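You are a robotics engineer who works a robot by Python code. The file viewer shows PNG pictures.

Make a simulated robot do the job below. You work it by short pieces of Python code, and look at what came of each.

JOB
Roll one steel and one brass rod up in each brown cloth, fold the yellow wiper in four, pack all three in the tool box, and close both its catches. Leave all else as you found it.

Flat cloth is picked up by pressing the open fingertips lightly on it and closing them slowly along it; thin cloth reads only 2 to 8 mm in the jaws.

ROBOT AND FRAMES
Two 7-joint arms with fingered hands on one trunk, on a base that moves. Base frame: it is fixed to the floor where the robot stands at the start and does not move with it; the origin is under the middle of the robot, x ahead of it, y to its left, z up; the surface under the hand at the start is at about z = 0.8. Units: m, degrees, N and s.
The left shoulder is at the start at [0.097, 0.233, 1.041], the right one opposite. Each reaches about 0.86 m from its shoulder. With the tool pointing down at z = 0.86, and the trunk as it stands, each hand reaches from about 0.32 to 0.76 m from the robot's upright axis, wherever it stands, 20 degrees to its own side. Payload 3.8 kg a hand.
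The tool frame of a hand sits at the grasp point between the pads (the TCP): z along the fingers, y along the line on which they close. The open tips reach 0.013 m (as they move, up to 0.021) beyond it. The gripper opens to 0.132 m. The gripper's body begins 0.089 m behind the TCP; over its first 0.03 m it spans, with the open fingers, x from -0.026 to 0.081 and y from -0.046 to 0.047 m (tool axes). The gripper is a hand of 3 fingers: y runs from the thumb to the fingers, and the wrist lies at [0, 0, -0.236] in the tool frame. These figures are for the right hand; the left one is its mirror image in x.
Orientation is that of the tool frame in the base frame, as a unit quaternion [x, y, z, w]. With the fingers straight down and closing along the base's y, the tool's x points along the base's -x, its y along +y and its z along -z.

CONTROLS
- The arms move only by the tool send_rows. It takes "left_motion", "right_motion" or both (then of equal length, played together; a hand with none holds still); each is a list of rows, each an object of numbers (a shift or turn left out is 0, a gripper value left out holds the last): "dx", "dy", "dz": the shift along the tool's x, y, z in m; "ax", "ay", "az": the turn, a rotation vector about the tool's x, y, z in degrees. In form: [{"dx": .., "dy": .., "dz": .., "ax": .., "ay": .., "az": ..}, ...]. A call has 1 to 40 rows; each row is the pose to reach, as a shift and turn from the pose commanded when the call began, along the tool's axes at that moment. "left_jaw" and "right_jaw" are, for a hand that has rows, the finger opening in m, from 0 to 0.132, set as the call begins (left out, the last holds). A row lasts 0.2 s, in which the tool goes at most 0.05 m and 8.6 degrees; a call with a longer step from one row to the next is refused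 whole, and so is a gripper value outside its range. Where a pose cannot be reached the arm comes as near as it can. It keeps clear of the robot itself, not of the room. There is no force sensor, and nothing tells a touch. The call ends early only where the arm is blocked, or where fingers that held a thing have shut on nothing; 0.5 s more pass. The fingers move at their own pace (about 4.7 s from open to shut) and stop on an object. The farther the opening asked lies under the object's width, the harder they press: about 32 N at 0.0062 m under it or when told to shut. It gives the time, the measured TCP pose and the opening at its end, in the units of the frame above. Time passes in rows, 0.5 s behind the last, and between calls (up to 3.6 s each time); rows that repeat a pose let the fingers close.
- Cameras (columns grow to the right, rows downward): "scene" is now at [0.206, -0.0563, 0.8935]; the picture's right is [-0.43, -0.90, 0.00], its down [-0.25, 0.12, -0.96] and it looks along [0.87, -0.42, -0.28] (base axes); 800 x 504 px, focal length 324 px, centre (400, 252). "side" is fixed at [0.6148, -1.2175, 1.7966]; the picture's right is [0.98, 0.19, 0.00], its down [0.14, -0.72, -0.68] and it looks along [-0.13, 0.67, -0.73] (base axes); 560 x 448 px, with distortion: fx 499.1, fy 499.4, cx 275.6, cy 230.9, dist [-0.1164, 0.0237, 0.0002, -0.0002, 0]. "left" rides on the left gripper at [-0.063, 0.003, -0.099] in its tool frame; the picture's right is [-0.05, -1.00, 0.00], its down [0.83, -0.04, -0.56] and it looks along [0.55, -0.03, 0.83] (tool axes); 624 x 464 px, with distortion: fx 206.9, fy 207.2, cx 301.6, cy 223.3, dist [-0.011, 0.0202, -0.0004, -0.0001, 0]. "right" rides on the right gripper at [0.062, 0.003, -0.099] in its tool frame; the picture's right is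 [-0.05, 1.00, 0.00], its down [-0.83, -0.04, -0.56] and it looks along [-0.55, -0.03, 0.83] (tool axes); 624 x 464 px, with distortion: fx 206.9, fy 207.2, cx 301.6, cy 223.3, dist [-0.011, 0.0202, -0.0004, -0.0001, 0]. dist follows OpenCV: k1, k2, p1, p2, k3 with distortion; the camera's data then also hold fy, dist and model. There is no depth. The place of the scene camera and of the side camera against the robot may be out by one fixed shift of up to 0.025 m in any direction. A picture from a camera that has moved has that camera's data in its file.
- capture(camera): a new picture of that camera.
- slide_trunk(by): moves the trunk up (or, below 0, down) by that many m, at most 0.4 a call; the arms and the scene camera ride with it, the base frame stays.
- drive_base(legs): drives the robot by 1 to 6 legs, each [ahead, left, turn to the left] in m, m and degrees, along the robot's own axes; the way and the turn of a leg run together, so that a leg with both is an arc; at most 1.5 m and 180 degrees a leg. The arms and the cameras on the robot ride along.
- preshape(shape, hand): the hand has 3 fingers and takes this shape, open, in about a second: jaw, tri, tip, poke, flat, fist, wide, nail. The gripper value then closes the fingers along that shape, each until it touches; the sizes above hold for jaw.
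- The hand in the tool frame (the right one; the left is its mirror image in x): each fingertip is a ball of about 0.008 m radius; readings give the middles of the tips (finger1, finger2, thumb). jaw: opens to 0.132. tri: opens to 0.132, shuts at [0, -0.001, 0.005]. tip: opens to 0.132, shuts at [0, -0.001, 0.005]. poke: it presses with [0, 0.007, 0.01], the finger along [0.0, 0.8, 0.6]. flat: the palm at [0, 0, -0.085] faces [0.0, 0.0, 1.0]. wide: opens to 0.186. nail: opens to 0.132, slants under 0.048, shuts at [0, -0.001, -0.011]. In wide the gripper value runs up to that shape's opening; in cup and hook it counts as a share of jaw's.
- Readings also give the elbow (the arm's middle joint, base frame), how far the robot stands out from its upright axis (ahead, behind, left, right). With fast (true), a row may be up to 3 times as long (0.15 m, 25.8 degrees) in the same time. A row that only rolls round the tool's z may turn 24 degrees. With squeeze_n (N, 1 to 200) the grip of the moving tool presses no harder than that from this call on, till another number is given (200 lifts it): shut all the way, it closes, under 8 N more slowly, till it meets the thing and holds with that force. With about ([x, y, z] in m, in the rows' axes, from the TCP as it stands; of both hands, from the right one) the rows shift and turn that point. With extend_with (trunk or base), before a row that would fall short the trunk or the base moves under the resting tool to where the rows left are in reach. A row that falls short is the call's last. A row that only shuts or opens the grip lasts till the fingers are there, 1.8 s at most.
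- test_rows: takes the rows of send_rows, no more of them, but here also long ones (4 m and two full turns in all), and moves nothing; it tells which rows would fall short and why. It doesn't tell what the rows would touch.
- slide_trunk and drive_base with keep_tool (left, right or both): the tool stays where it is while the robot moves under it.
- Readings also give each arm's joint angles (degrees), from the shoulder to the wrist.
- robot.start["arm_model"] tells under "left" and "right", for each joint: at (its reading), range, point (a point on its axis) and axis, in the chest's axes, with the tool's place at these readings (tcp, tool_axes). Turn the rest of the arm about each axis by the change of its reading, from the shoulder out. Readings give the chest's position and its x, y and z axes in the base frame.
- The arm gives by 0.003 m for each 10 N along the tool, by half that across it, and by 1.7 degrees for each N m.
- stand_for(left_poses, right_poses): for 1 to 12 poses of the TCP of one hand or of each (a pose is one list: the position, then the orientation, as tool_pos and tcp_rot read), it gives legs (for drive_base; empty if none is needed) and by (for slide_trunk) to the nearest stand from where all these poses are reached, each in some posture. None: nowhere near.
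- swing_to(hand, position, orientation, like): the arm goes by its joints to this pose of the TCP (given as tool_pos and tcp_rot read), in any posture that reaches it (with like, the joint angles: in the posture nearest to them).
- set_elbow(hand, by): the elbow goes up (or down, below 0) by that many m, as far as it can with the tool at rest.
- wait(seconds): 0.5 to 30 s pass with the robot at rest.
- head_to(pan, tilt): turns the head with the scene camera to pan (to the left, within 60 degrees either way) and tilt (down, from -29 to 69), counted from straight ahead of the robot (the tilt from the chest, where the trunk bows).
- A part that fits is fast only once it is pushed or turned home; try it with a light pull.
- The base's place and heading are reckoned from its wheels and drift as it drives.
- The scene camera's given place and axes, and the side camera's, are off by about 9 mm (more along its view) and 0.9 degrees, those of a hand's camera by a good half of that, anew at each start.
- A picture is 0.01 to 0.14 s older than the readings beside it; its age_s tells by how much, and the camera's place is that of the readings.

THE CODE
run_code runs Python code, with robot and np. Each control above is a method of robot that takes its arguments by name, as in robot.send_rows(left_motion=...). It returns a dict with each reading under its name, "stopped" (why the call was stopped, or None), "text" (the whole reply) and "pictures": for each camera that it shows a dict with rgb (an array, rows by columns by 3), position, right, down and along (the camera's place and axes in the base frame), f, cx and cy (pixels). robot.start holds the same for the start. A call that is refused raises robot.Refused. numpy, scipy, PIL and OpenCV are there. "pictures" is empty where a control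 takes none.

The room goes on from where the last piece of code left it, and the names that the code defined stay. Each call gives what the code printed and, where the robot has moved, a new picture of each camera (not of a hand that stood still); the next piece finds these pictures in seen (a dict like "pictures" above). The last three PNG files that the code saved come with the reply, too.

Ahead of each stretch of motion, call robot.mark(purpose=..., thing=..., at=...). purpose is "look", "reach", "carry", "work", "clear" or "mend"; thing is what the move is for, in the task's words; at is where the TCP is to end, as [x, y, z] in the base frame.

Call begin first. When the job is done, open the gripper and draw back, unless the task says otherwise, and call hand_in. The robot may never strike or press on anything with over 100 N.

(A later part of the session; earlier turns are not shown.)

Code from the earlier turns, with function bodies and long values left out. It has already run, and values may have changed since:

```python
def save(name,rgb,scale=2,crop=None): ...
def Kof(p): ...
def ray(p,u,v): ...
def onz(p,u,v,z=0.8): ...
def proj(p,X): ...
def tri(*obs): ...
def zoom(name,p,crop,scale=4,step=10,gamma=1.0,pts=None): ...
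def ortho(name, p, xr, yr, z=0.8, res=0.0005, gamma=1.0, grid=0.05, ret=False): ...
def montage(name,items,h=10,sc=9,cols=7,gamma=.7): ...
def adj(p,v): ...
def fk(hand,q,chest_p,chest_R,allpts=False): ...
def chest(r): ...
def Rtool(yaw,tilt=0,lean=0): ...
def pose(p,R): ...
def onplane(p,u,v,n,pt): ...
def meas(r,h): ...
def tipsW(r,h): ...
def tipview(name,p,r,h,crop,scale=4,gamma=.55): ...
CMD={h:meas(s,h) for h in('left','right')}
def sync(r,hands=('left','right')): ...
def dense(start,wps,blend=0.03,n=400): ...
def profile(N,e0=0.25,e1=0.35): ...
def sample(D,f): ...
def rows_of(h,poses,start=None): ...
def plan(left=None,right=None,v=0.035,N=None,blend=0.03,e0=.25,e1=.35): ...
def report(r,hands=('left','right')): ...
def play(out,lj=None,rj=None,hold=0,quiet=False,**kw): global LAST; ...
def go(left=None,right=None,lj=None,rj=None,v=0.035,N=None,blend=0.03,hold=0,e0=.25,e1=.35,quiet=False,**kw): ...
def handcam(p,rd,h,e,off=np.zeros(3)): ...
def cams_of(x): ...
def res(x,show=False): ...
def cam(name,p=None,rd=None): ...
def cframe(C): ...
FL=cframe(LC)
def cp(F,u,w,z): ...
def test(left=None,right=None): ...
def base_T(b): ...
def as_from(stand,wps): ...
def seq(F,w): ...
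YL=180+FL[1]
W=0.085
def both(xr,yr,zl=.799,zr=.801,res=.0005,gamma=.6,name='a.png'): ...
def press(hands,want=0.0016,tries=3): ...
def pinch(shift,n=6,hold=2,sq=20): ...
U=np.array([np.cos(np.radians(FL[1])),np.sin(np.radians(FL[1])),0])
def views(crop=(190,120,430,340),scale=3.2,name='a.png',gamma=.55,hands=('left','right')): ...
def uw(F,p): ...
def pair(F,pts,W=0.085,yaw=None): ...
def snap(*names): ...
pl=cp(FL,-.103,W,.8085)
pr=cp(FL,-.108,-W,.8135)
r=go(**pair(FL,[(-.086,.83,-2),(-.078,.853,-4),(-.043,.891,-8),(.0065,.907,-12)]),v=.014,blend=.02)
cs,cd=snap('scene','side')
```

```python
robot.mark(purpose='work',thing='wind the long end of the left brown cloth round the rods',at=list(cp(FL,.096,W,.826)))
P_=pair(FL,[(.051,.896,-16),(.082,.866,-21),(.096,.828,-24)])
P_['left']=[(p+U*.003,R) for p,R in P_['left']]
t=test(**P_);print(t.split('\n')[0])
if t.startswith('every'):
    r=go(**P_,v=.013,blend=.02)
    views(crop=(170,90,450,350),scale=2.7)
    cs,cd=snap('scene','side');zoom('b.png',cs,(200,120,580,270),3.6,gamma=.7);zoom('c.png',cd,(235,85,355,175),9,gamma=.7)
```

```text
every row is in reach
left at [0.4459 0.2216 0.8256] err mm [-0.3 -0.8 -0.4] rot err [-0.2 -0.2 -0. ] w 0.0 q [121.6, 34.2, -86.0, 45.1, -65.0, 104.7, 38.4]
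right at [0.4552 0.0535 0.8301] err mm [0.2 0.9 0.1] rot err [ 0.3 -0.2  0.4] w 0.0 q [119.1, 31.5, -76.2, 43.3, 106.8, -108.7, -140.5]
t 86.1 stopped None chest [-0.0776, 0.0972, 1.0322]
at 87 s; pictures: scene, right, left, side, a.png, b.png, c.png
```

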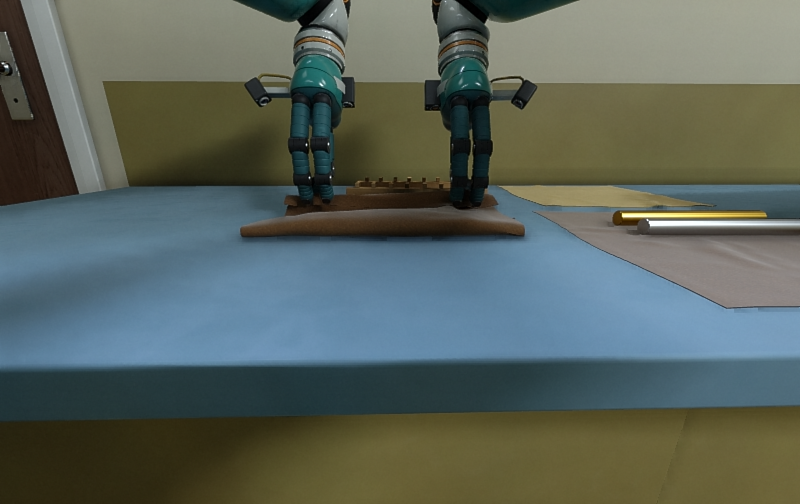

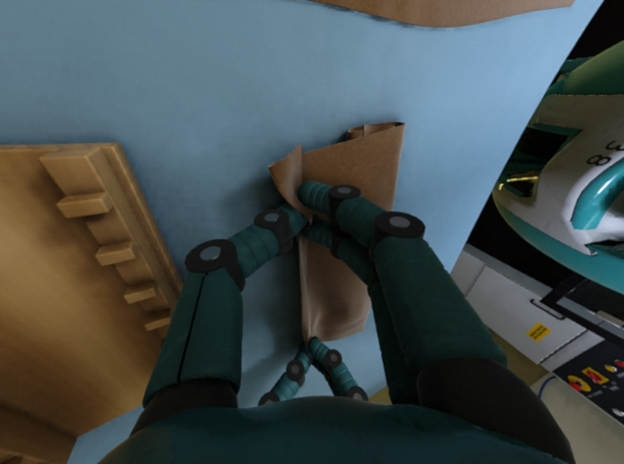

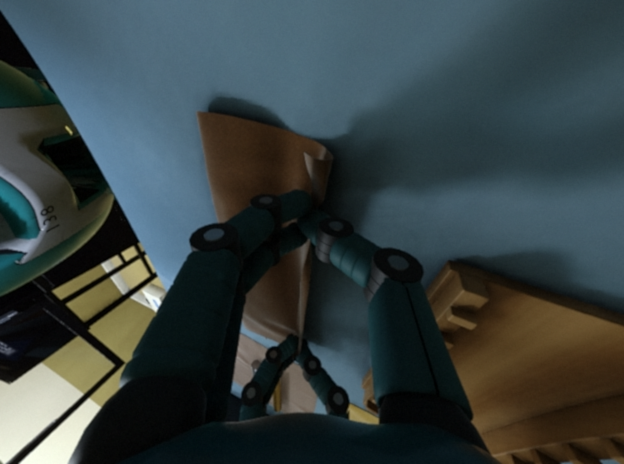

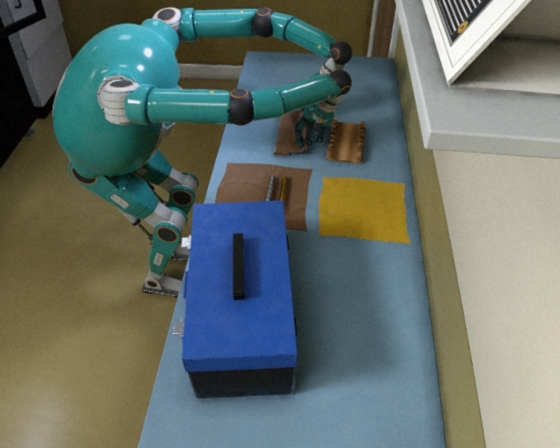

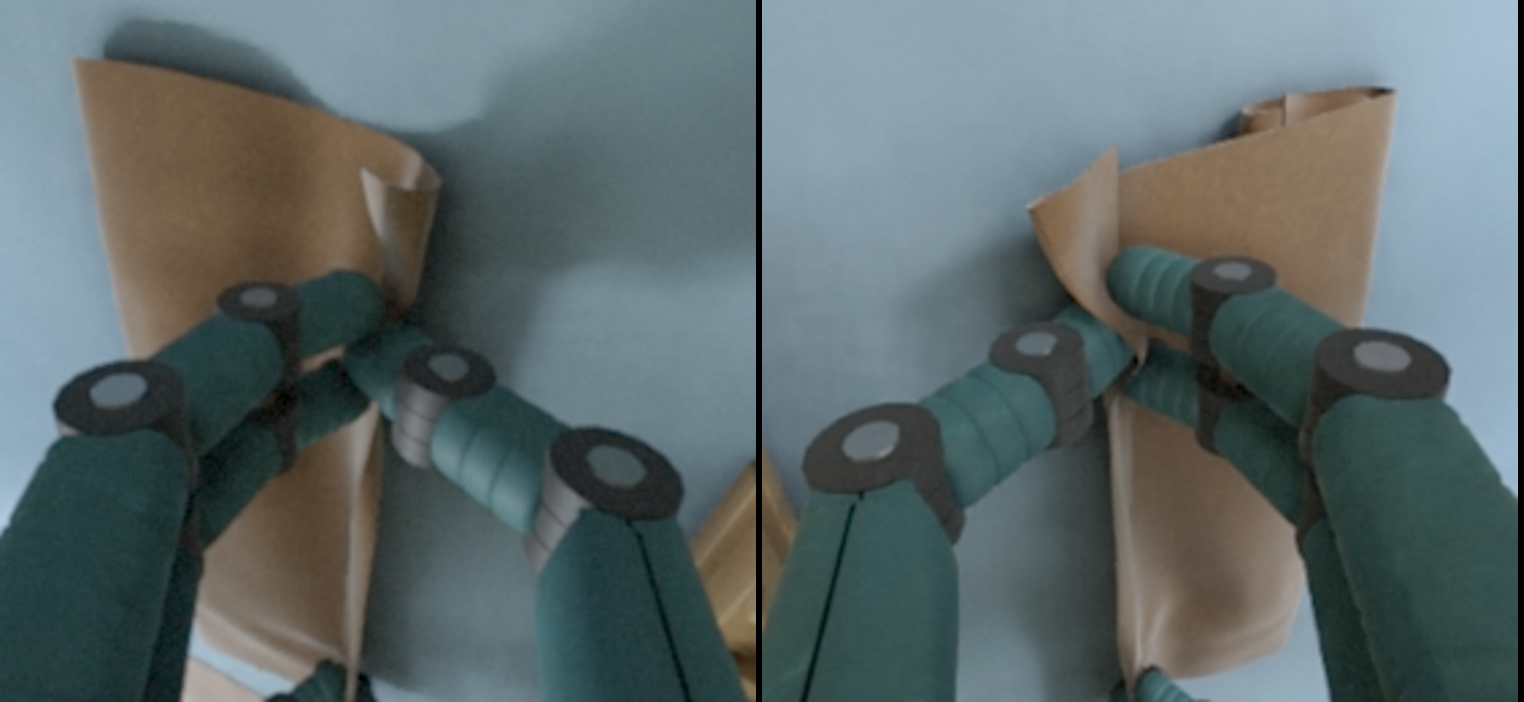

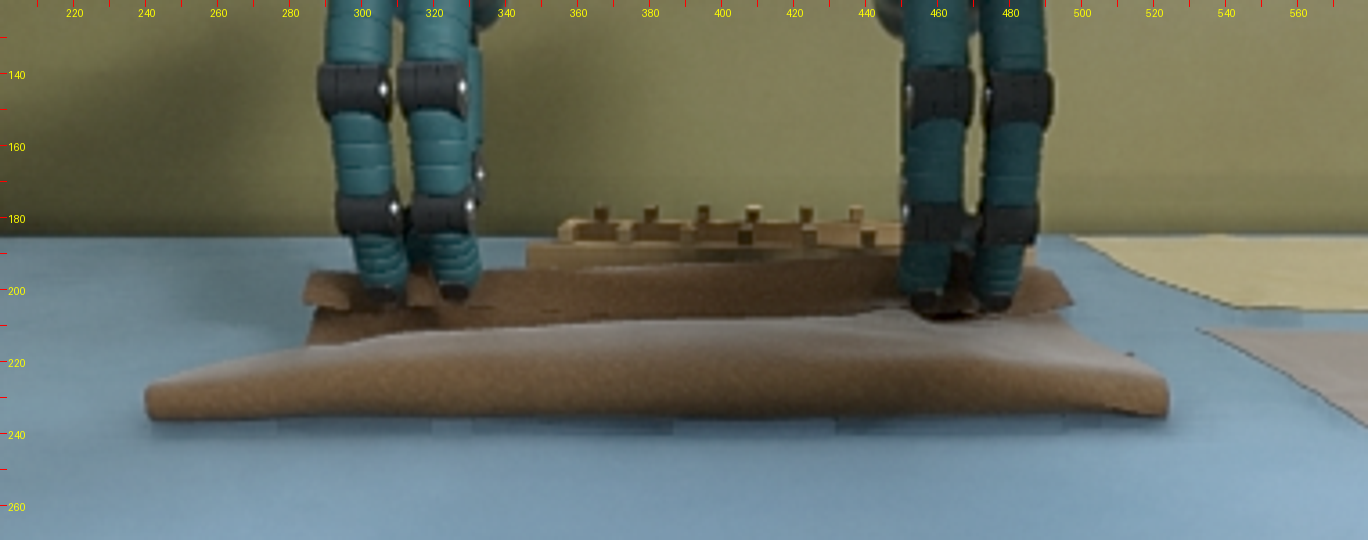

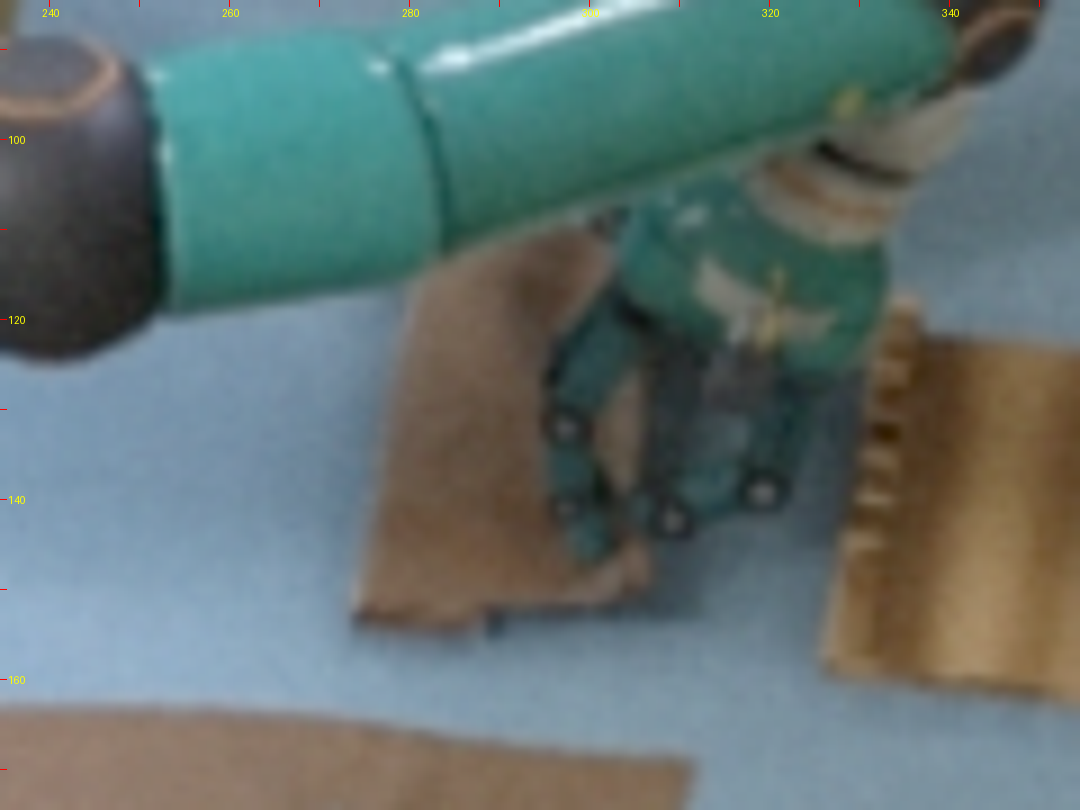

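```python
robot.mark(purpose='work',thing='draw the left brown cloth snug',at=list(cp(FL,.108,W,.824)))
go(left=[(cp(FL,.110,W,.823),Rtool(YL,-21))],right=[(cp(FL,.098,-W,.828),Rtool(YL,-21))],N=3)
robot.mark(purpose='clear',thing='long end of the left brown cloth',at=list(cp(FL,.112,W,.83)))
go(left=[(cp(FL,.120,W,.826),Rtool(YL,-13))],right=[(cp(FL,.108,-W,.831),Rtool(YL,-13))],lj=.056,rj=.03,N=4)
robot.mark(purpose='reach',thing='left roll',at=list(cp(FL,.035,0,.85)))
r=go(left=[(cp(FL,.112,W,.865),Rtool(YL,-8)),(cp(FL,.05,.02,.875),Rtool(YL,-1)),(cp(FL,.035,0,.855),Rtool(YL,-1))],right=[(cp(FL,.104,-W,.87),Rtool(YL,-8)),(cp(FL,.07,-.19,.885),Rtool(YL,-1))],v=.025)
both((.30,.54),(-.03,.29),res=.0004,zl=.81,zr=.812)
cs,cd=snap('scene','side');zoom('b.png',cs,(200,120,580,270),3.6,gamma=.7);zoom('c.png',cd,(235,85,355,175),9,gamma=.7)
```

```text
left at [0.4568 0.2223 0.8227] err mm [-0.4 -0.8 -0.3] rot err [ 0.1  0.3 -0.3] w 0.0 q [122.0, 33.6, -86.4, 44.0, -66.6, 103.1, 37.4]
right at [0.4566 0.0528 0.8271] err mm [-0.4  0.1 -0.9] rot err [0.2 0.1 0.1] w 0.0 q [119.8, 34.0, -78.9, 48.5, 108.2, -105.0, -138.2]
t 87.9 stopped None chest [-0.0778, 0.0972, 1.0317]
left at [0.4674 0.2241 0.8257] err mm [ 0.2  0.3 -0.3] rot err [0.2 0.1 0.1] w 0.0558 q [123.1, 39.0, -86.5, 55.5, -70.1, 95.6, 43.2]
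right at [0.4673 0.0529 0.8304] err mm [ 0.3 -0.5 -0.6] rot err [-0.2  0.2  0.1] w 0.0303 q [120.2, 38.5, -78.5, 58.4, 104.3, -99.1, -133.4]
t 89.3 stopped None chest [-0.0777, 0.0973, 1.0317]
left at [0.3882 0.1327 0.8545] err mm [-0.1 -0.4 -0.5] rot err [0.1 0.2 0. ] w 0.0558 q [130.1, 42.5, -86.6, 88.7, -74.9, 84.5, 73.4]
right at [ 0.4361 -0.0538  0.8848] err mm [-0.2  0.2 -0.2] rot err [0.  0.1 0.2] w 0.0295 q [120.1, 65.6, -74.7, 92.8, 101.1, -94.3, -125.6]
t 91.5 stopped None chest [-0.0778, 0.0972, 1.0321]
at 91 s; pictures: scene, right, left, side, a.png, b.png, c.png
```

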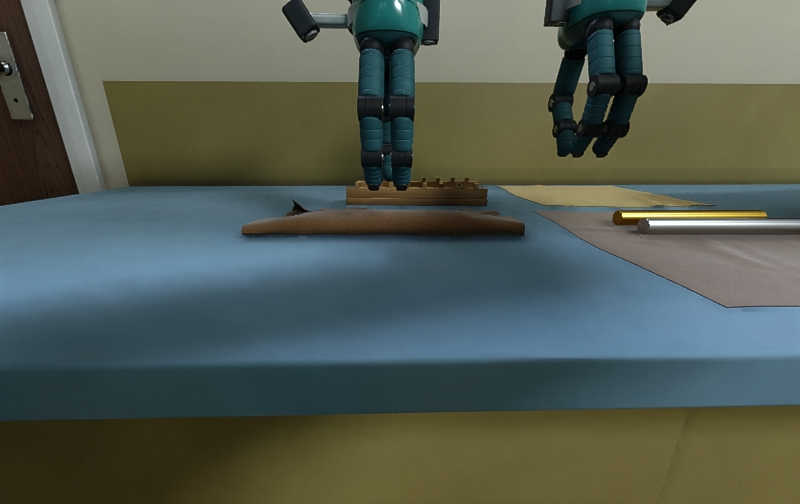

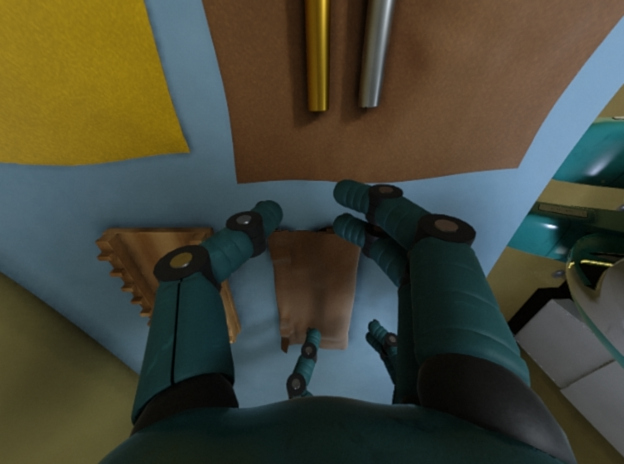

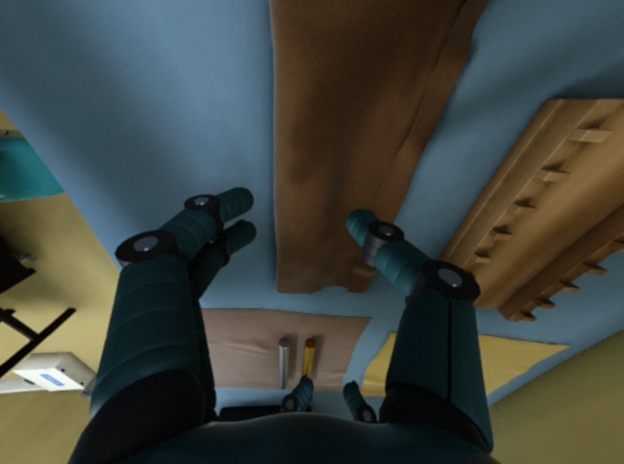

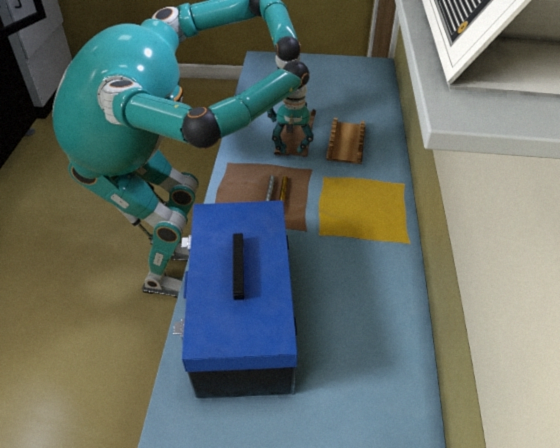

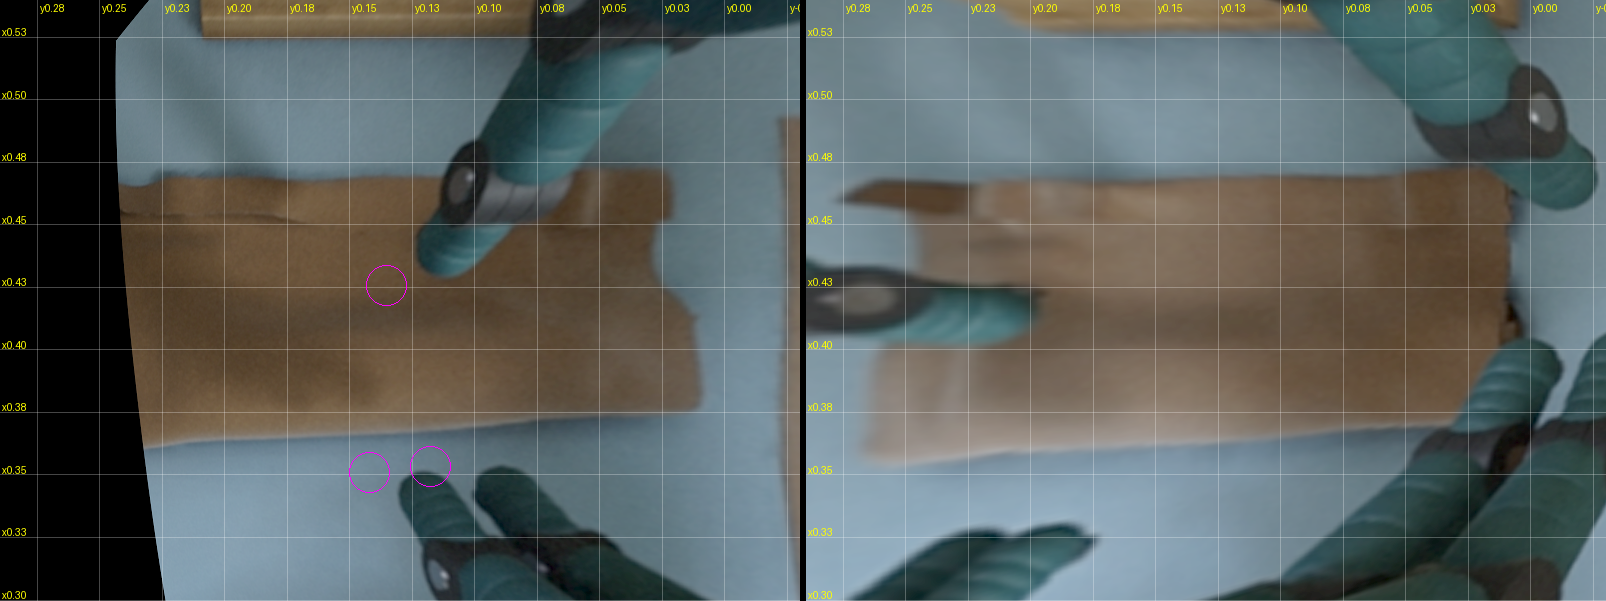

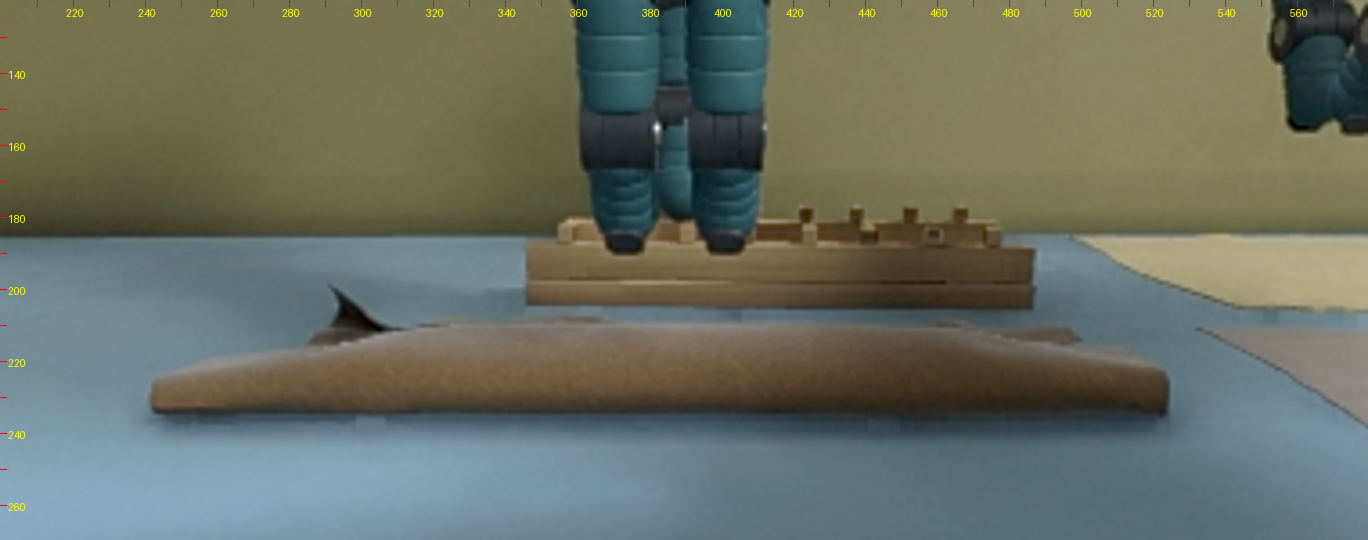

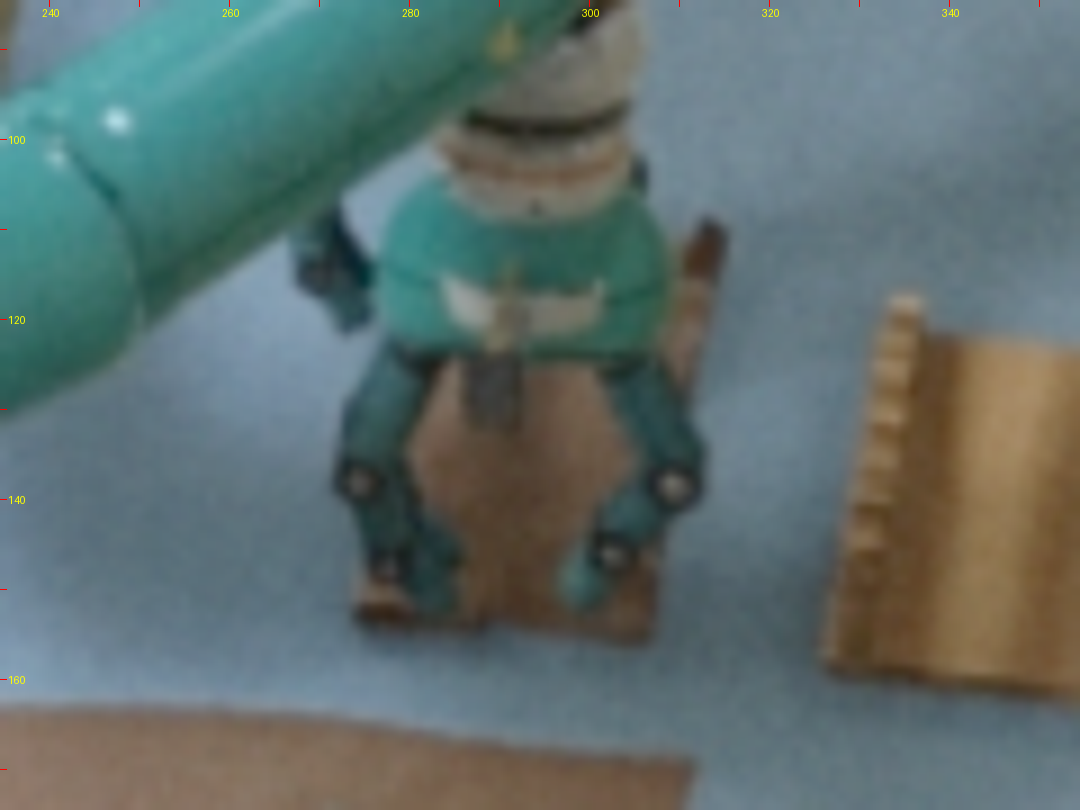

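```python
g=cp(FL,.0355,0.002,.8125)
robot.mark(purpose='reach',thing='left roll',at=list(g))
r=go(left=[(g,Rtool(183.5,-1))],v=.011)
r=play({'left':[CMD['left']]},lj=0,squeeze_n=14)
print(r['left_fingertips'])
views(crop=(170,90,450,350),scale=2.7)
cs,=snap('scene');zoom('b.png',cs,(200,120,580,270),3.6,gamma=.7)
```

```text
left at [0.3886 0.135  0.8121] err mm [-0.  -0.2 -0.4] rot err [ 0.2  0.3 -0. ] w 0.0558 q [126.3, 41.8, -88.2, 89.5, -78.3, 80.9, 73.5]
t 92.9 stopped None chest [-0.0779, 0.0973, 1.0321]
left at [0.3893 0.1344 0.8174] err mm [ 0.7 -0.8  4.9] rot err [ 0.  -0.2  0.1] w 0.0255 q [126.7, 41.9, -88.0, 89.6, -78.3, 81.0, 73.6]
t 95.2 stopped None chest [-0.0783, 0.0971, 1.0322]
[[-0.012, 0.0193, 0.0046], [0.012, 0.0193, 0.0047], [0.0005, -0.0229, 0.0036]]
at 96 s; pictures: scene, left, side, a.png, b.png
```

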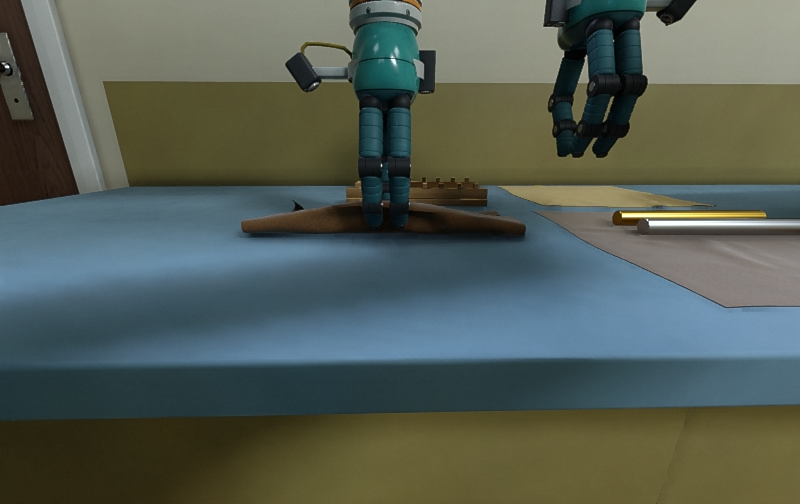

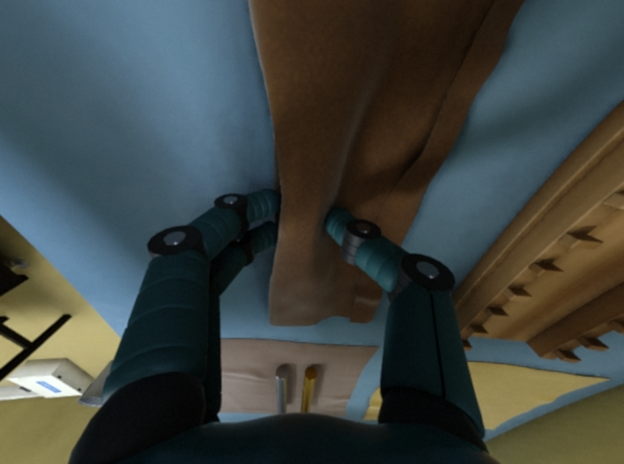

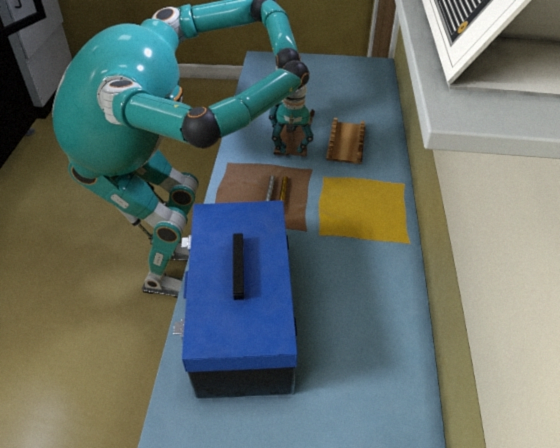

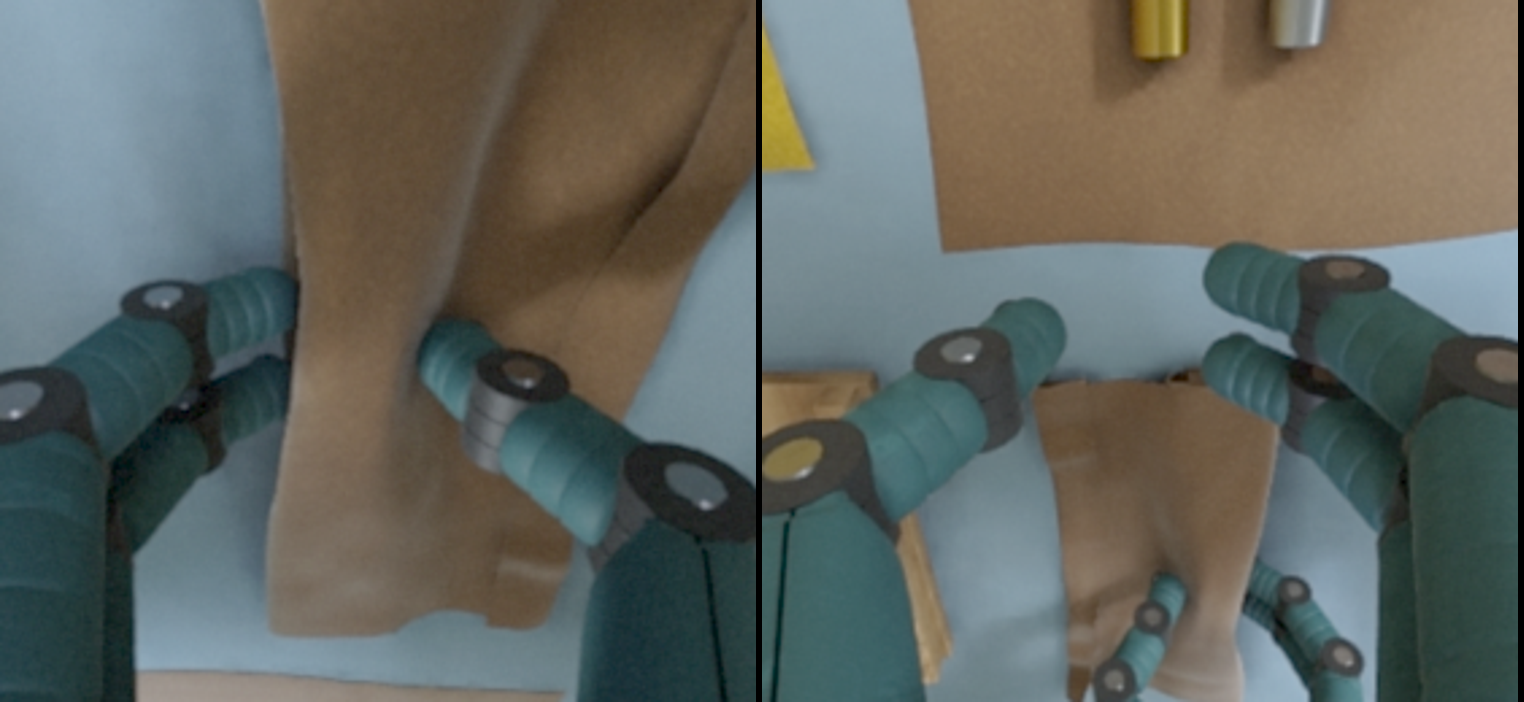

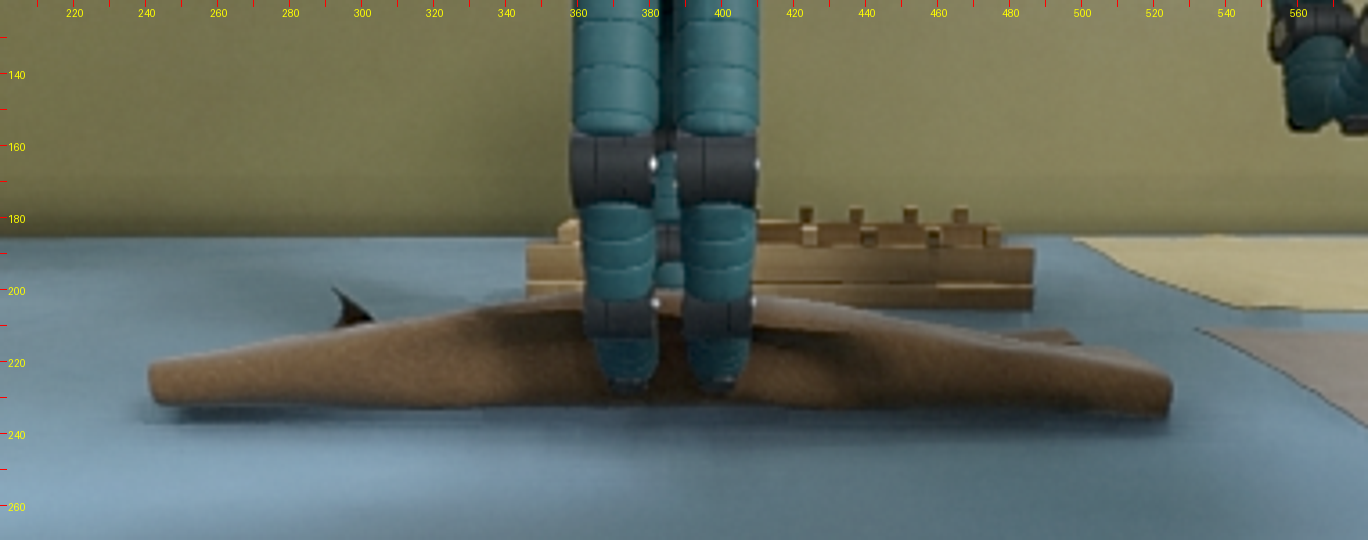

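```python
robot.mark(purpose='mend',thing='grip on the left roll',at=list(g))
g=g.copy();g[2]=.811
r=play({'left':[(g,CMD['left'][1])]},lj=0,squeeze_n=6,hold=2)
print(r['left_fingertips'])
cs,=snap('scene');zoom('b.png',cs,(200,120,580,270),3.6,gamma=.7)
```

```text
left at [0.389  0.1344 0.817 ] err mm [ 0.4 -0.8  6. ] rot err [-0.1 -0.2  0.1] w 0.0256 q [126.7, 42.0, -88.0, 89.8, -78.4, 80.9, 73.7]
t 96.2 stopped None chest [-0.0783, 0.0971, 1.0321]
[[-0.012, 0.0193, 0.0046], [0.012, 0.0193, 0.0047], [0.0002, -0.0244, 0.0041]]
at 96 s; pictures: scene, side, b.png
```

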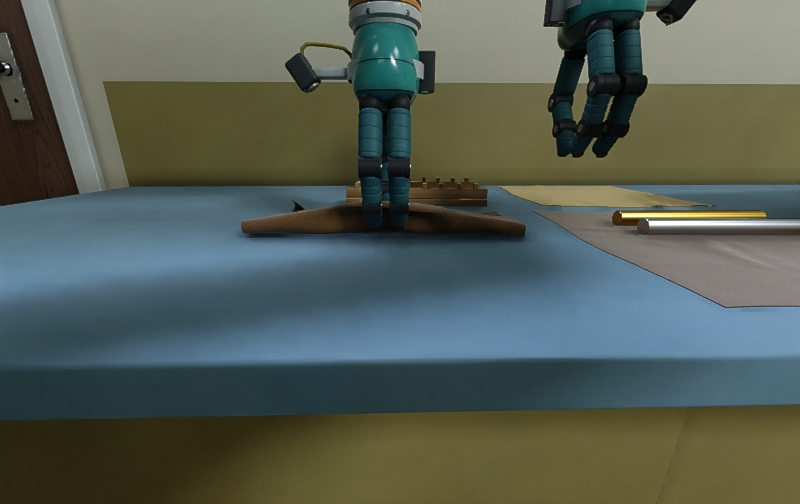

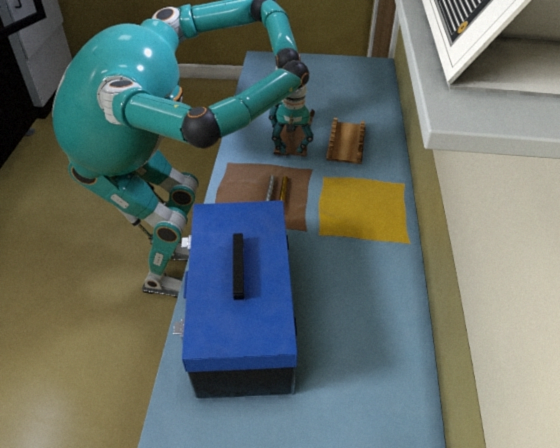

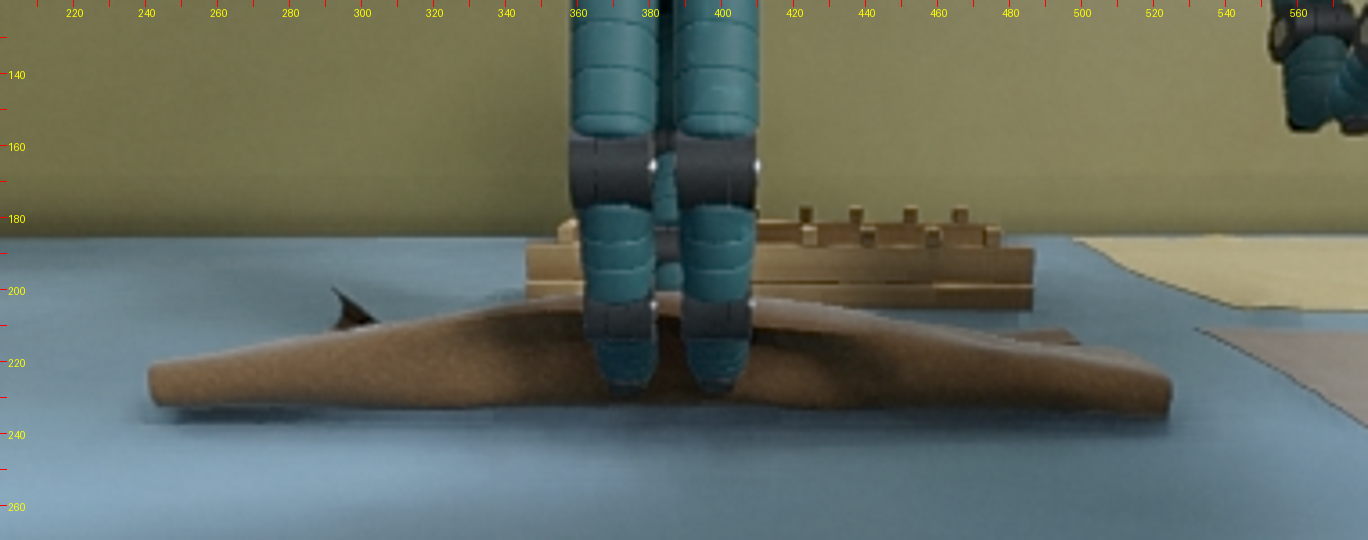

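```python
robot.mark(purpose='work',thing='roll the loose end under the left roll',at=list(cp(FL,.03,.002,.838)))
r=go(left=[(cp(FL,.030,0.002,.838),None)],lj=0,squeeze_n=11,v=.005)
print(r['left_fingertips'])
views(crop=(170,90,450,350),scale=2.7)
cs,=snap('scene');zoom('b.png',cs,(200,120,580,270),3.6,gamma=.7)
```

```text
STOPPED time_s: 98.1
left_tool_pos: [0.3831, 0.1349, 0.8373]
left_tcp_rot: [0.728, -0.685, -0.008, 0.007]
left_width: 0.0053
left_shape: jaw
left_fingertips: [[-0.0118, 0.0072, 0.0034], [0.0118, 0.0075, 0.0042], [-0.0001, -0.009, 0.0025]]
left_joint angles: [128.3, 42.9, -86.8, 90.8, -76.6, 83.0, 74.2]
left_elbow: [0.2631, 0.4052, 1.106]
right_tool_pos: [0.4362, -0.0537, 0.885]
right_tcp_rot: [0.731, -0.682, -0.007, 0.007]
right_width: 0.0295
right_shape: jaw
right_fingertips: [[0.0127, 0.0232, 0.005], [-0.012, 0.0239, 0.0046], [0.0003, -0.0245, 0.004]]
right_joint angles: [120.1, 65.5, -74.7, 92.7, 101.2, -94.4, -125.6]
right_elbow: [0.2609, -0.291, 1.097]
left joints allow a turn about the tool's z of: [240.0, -100.0]
trunk travel left (down, up): [-0.332, 0.149]
robot x, y, heading: [-0.1297, 0.0942, 3.5]
stands out: [0.62, 0.28, 0.35, 0.48]
chest position: [-0.0775, 0.0972, 1.0321]
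chest axes: [[0.8606, 0.0546, -0.5064], [-0.0633, 0.998, 0.0], [0.5054, 0.0321, 0.8623]]
head pan, tilt: [0.1, 18.0]
stopped in row 8 (left hand): the held thing left the tool; the commanded pose is now the measured one
left at [0.3831 0.1349 0.8373] err mm [-0.   0.1 -0.7] rot err [ 0.1  0.2 -0. ] w 0.0053 q [128.3, 42.9, -86.8, 90.8, -76.6, 83.0, 74.2]
t 98.1 stopped stopped in row 8 (left hand): the held thing left the tool; the commanded pose is now the measured one chest [-0.0775, 0.0972, 1.0321]
[[-0.0118, 0.0072, 0.0034], [0.0118, 0.0075, 0.0042], [-0.0001, -0.009, 0.0025]]
at 98 s; pictures: scene, left, side, a.png, b.png
```

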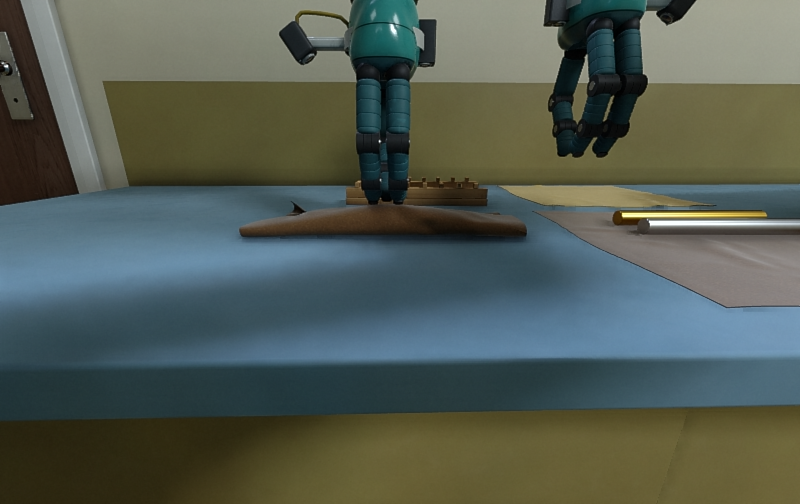

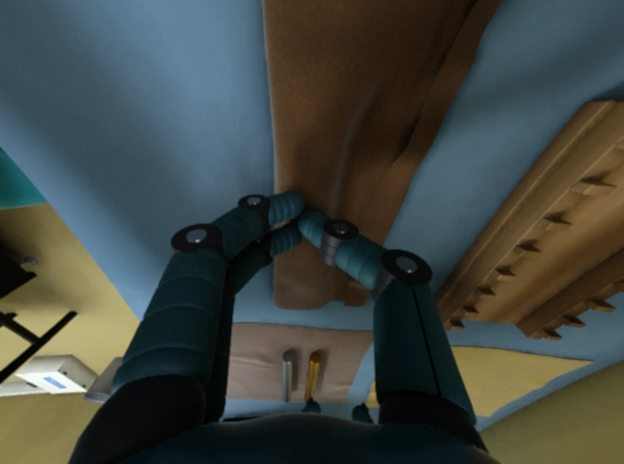

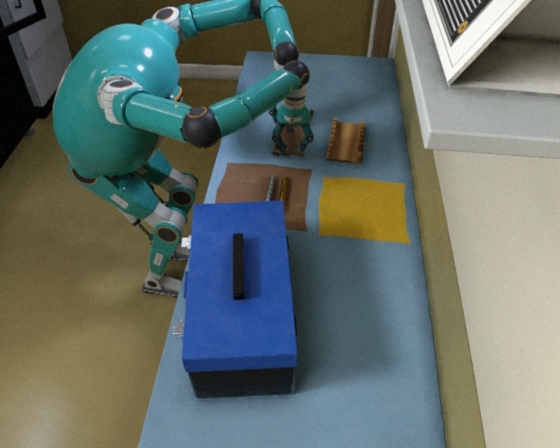

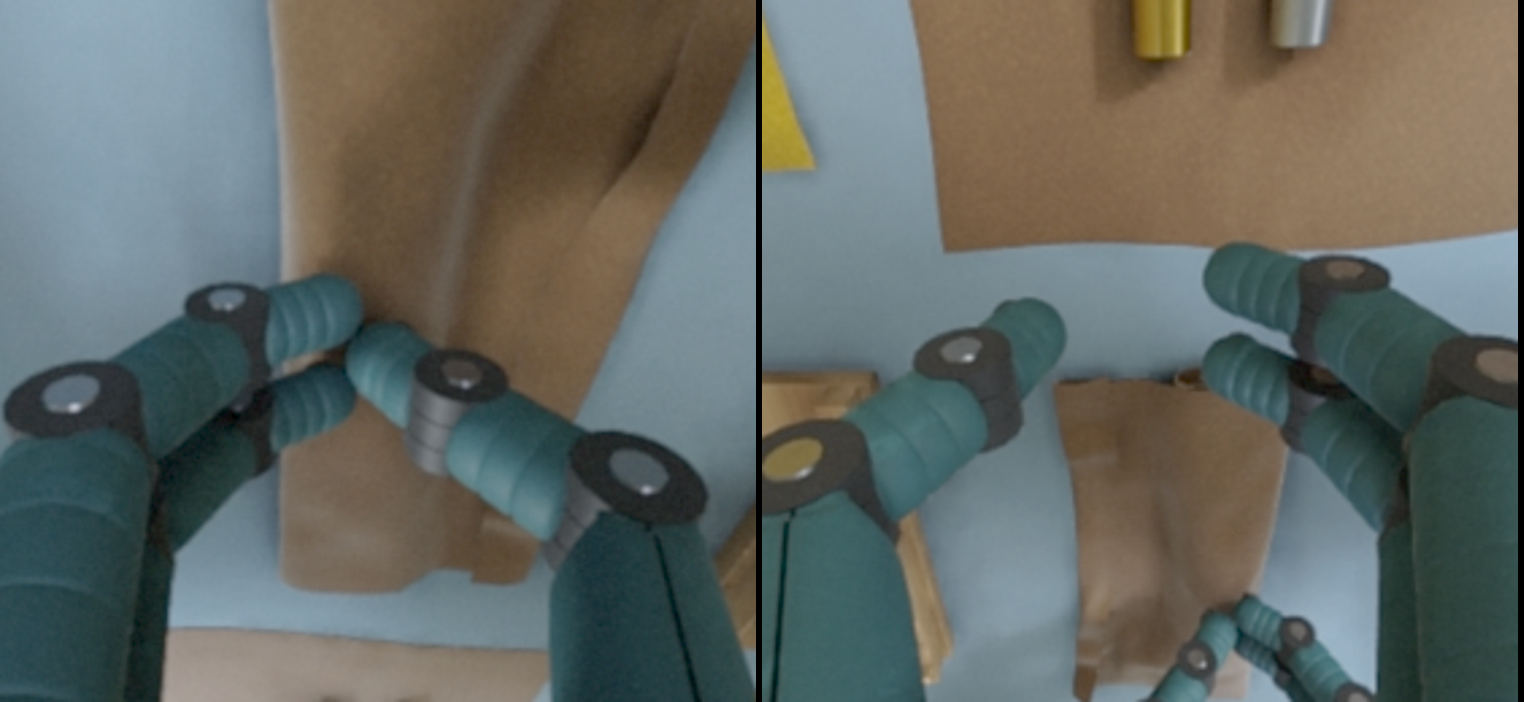

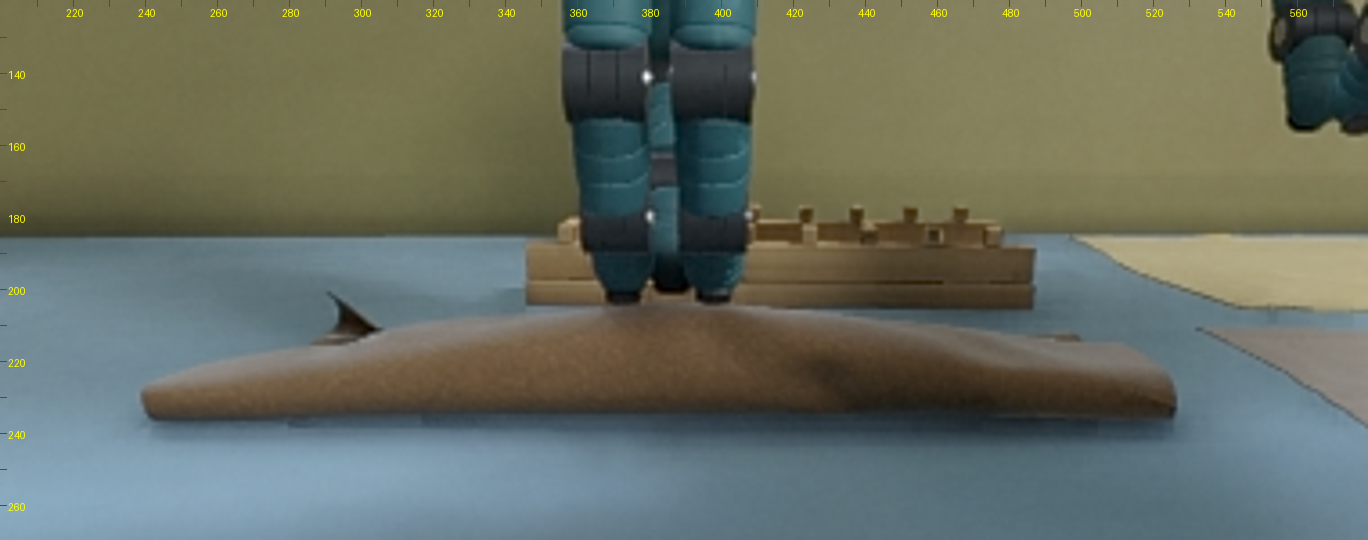

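```python
WE=0.102
robot.mark(purpose='mend',thing='take the left roll by its cloth ends',at=list(cp(FL,.034,WE,.845)))
r=go(left=[(cp(FL,.032,.02,.865),Rtool(YL,-1)),(cp(FL,.034,WE,.865),Rtool(YL,-1)),(cp(FL,.034,WE,.845),Rtool(YL,-1))],right=[(cp(FL,.034,-WE-.01,.87),Rtool(YL,-1)),(cp(FL,.031,-WE,.849),Rtool(YL,-1))],lj=.058,rj=.058,v=.022)
both((.30,.54),(-.03,.29),res=.0004,zl=.804,zr=.807)
cs,cd=snap('scene','side');zoom('c.png',cd,(235,85,355,175),9,gamma=.7)
```

```text
left at [0.3797 0.2351 0.8443] err mm [-0.5  0.3 -0.7] rot err [0.1 0.1 0. ] w 0.0571 q [125.7, 59.0, -85.8, 100.5, -77.3, 84.0, 68.3]
right at [0.391  0.031  0.8486] err mm [-0.3 -0.1 -0.4] rot err [-0.1  0.2  0. ] w 0.0565 q [119.9, 56.3, -76.2, 99.6, 99.1, -90.2, -110.3]
t 100.3 stopped None chest [-0.0777, 0.0973, 1.0311]
at 100 s; pictures: scene, right, left, side, a.png, c.png
```

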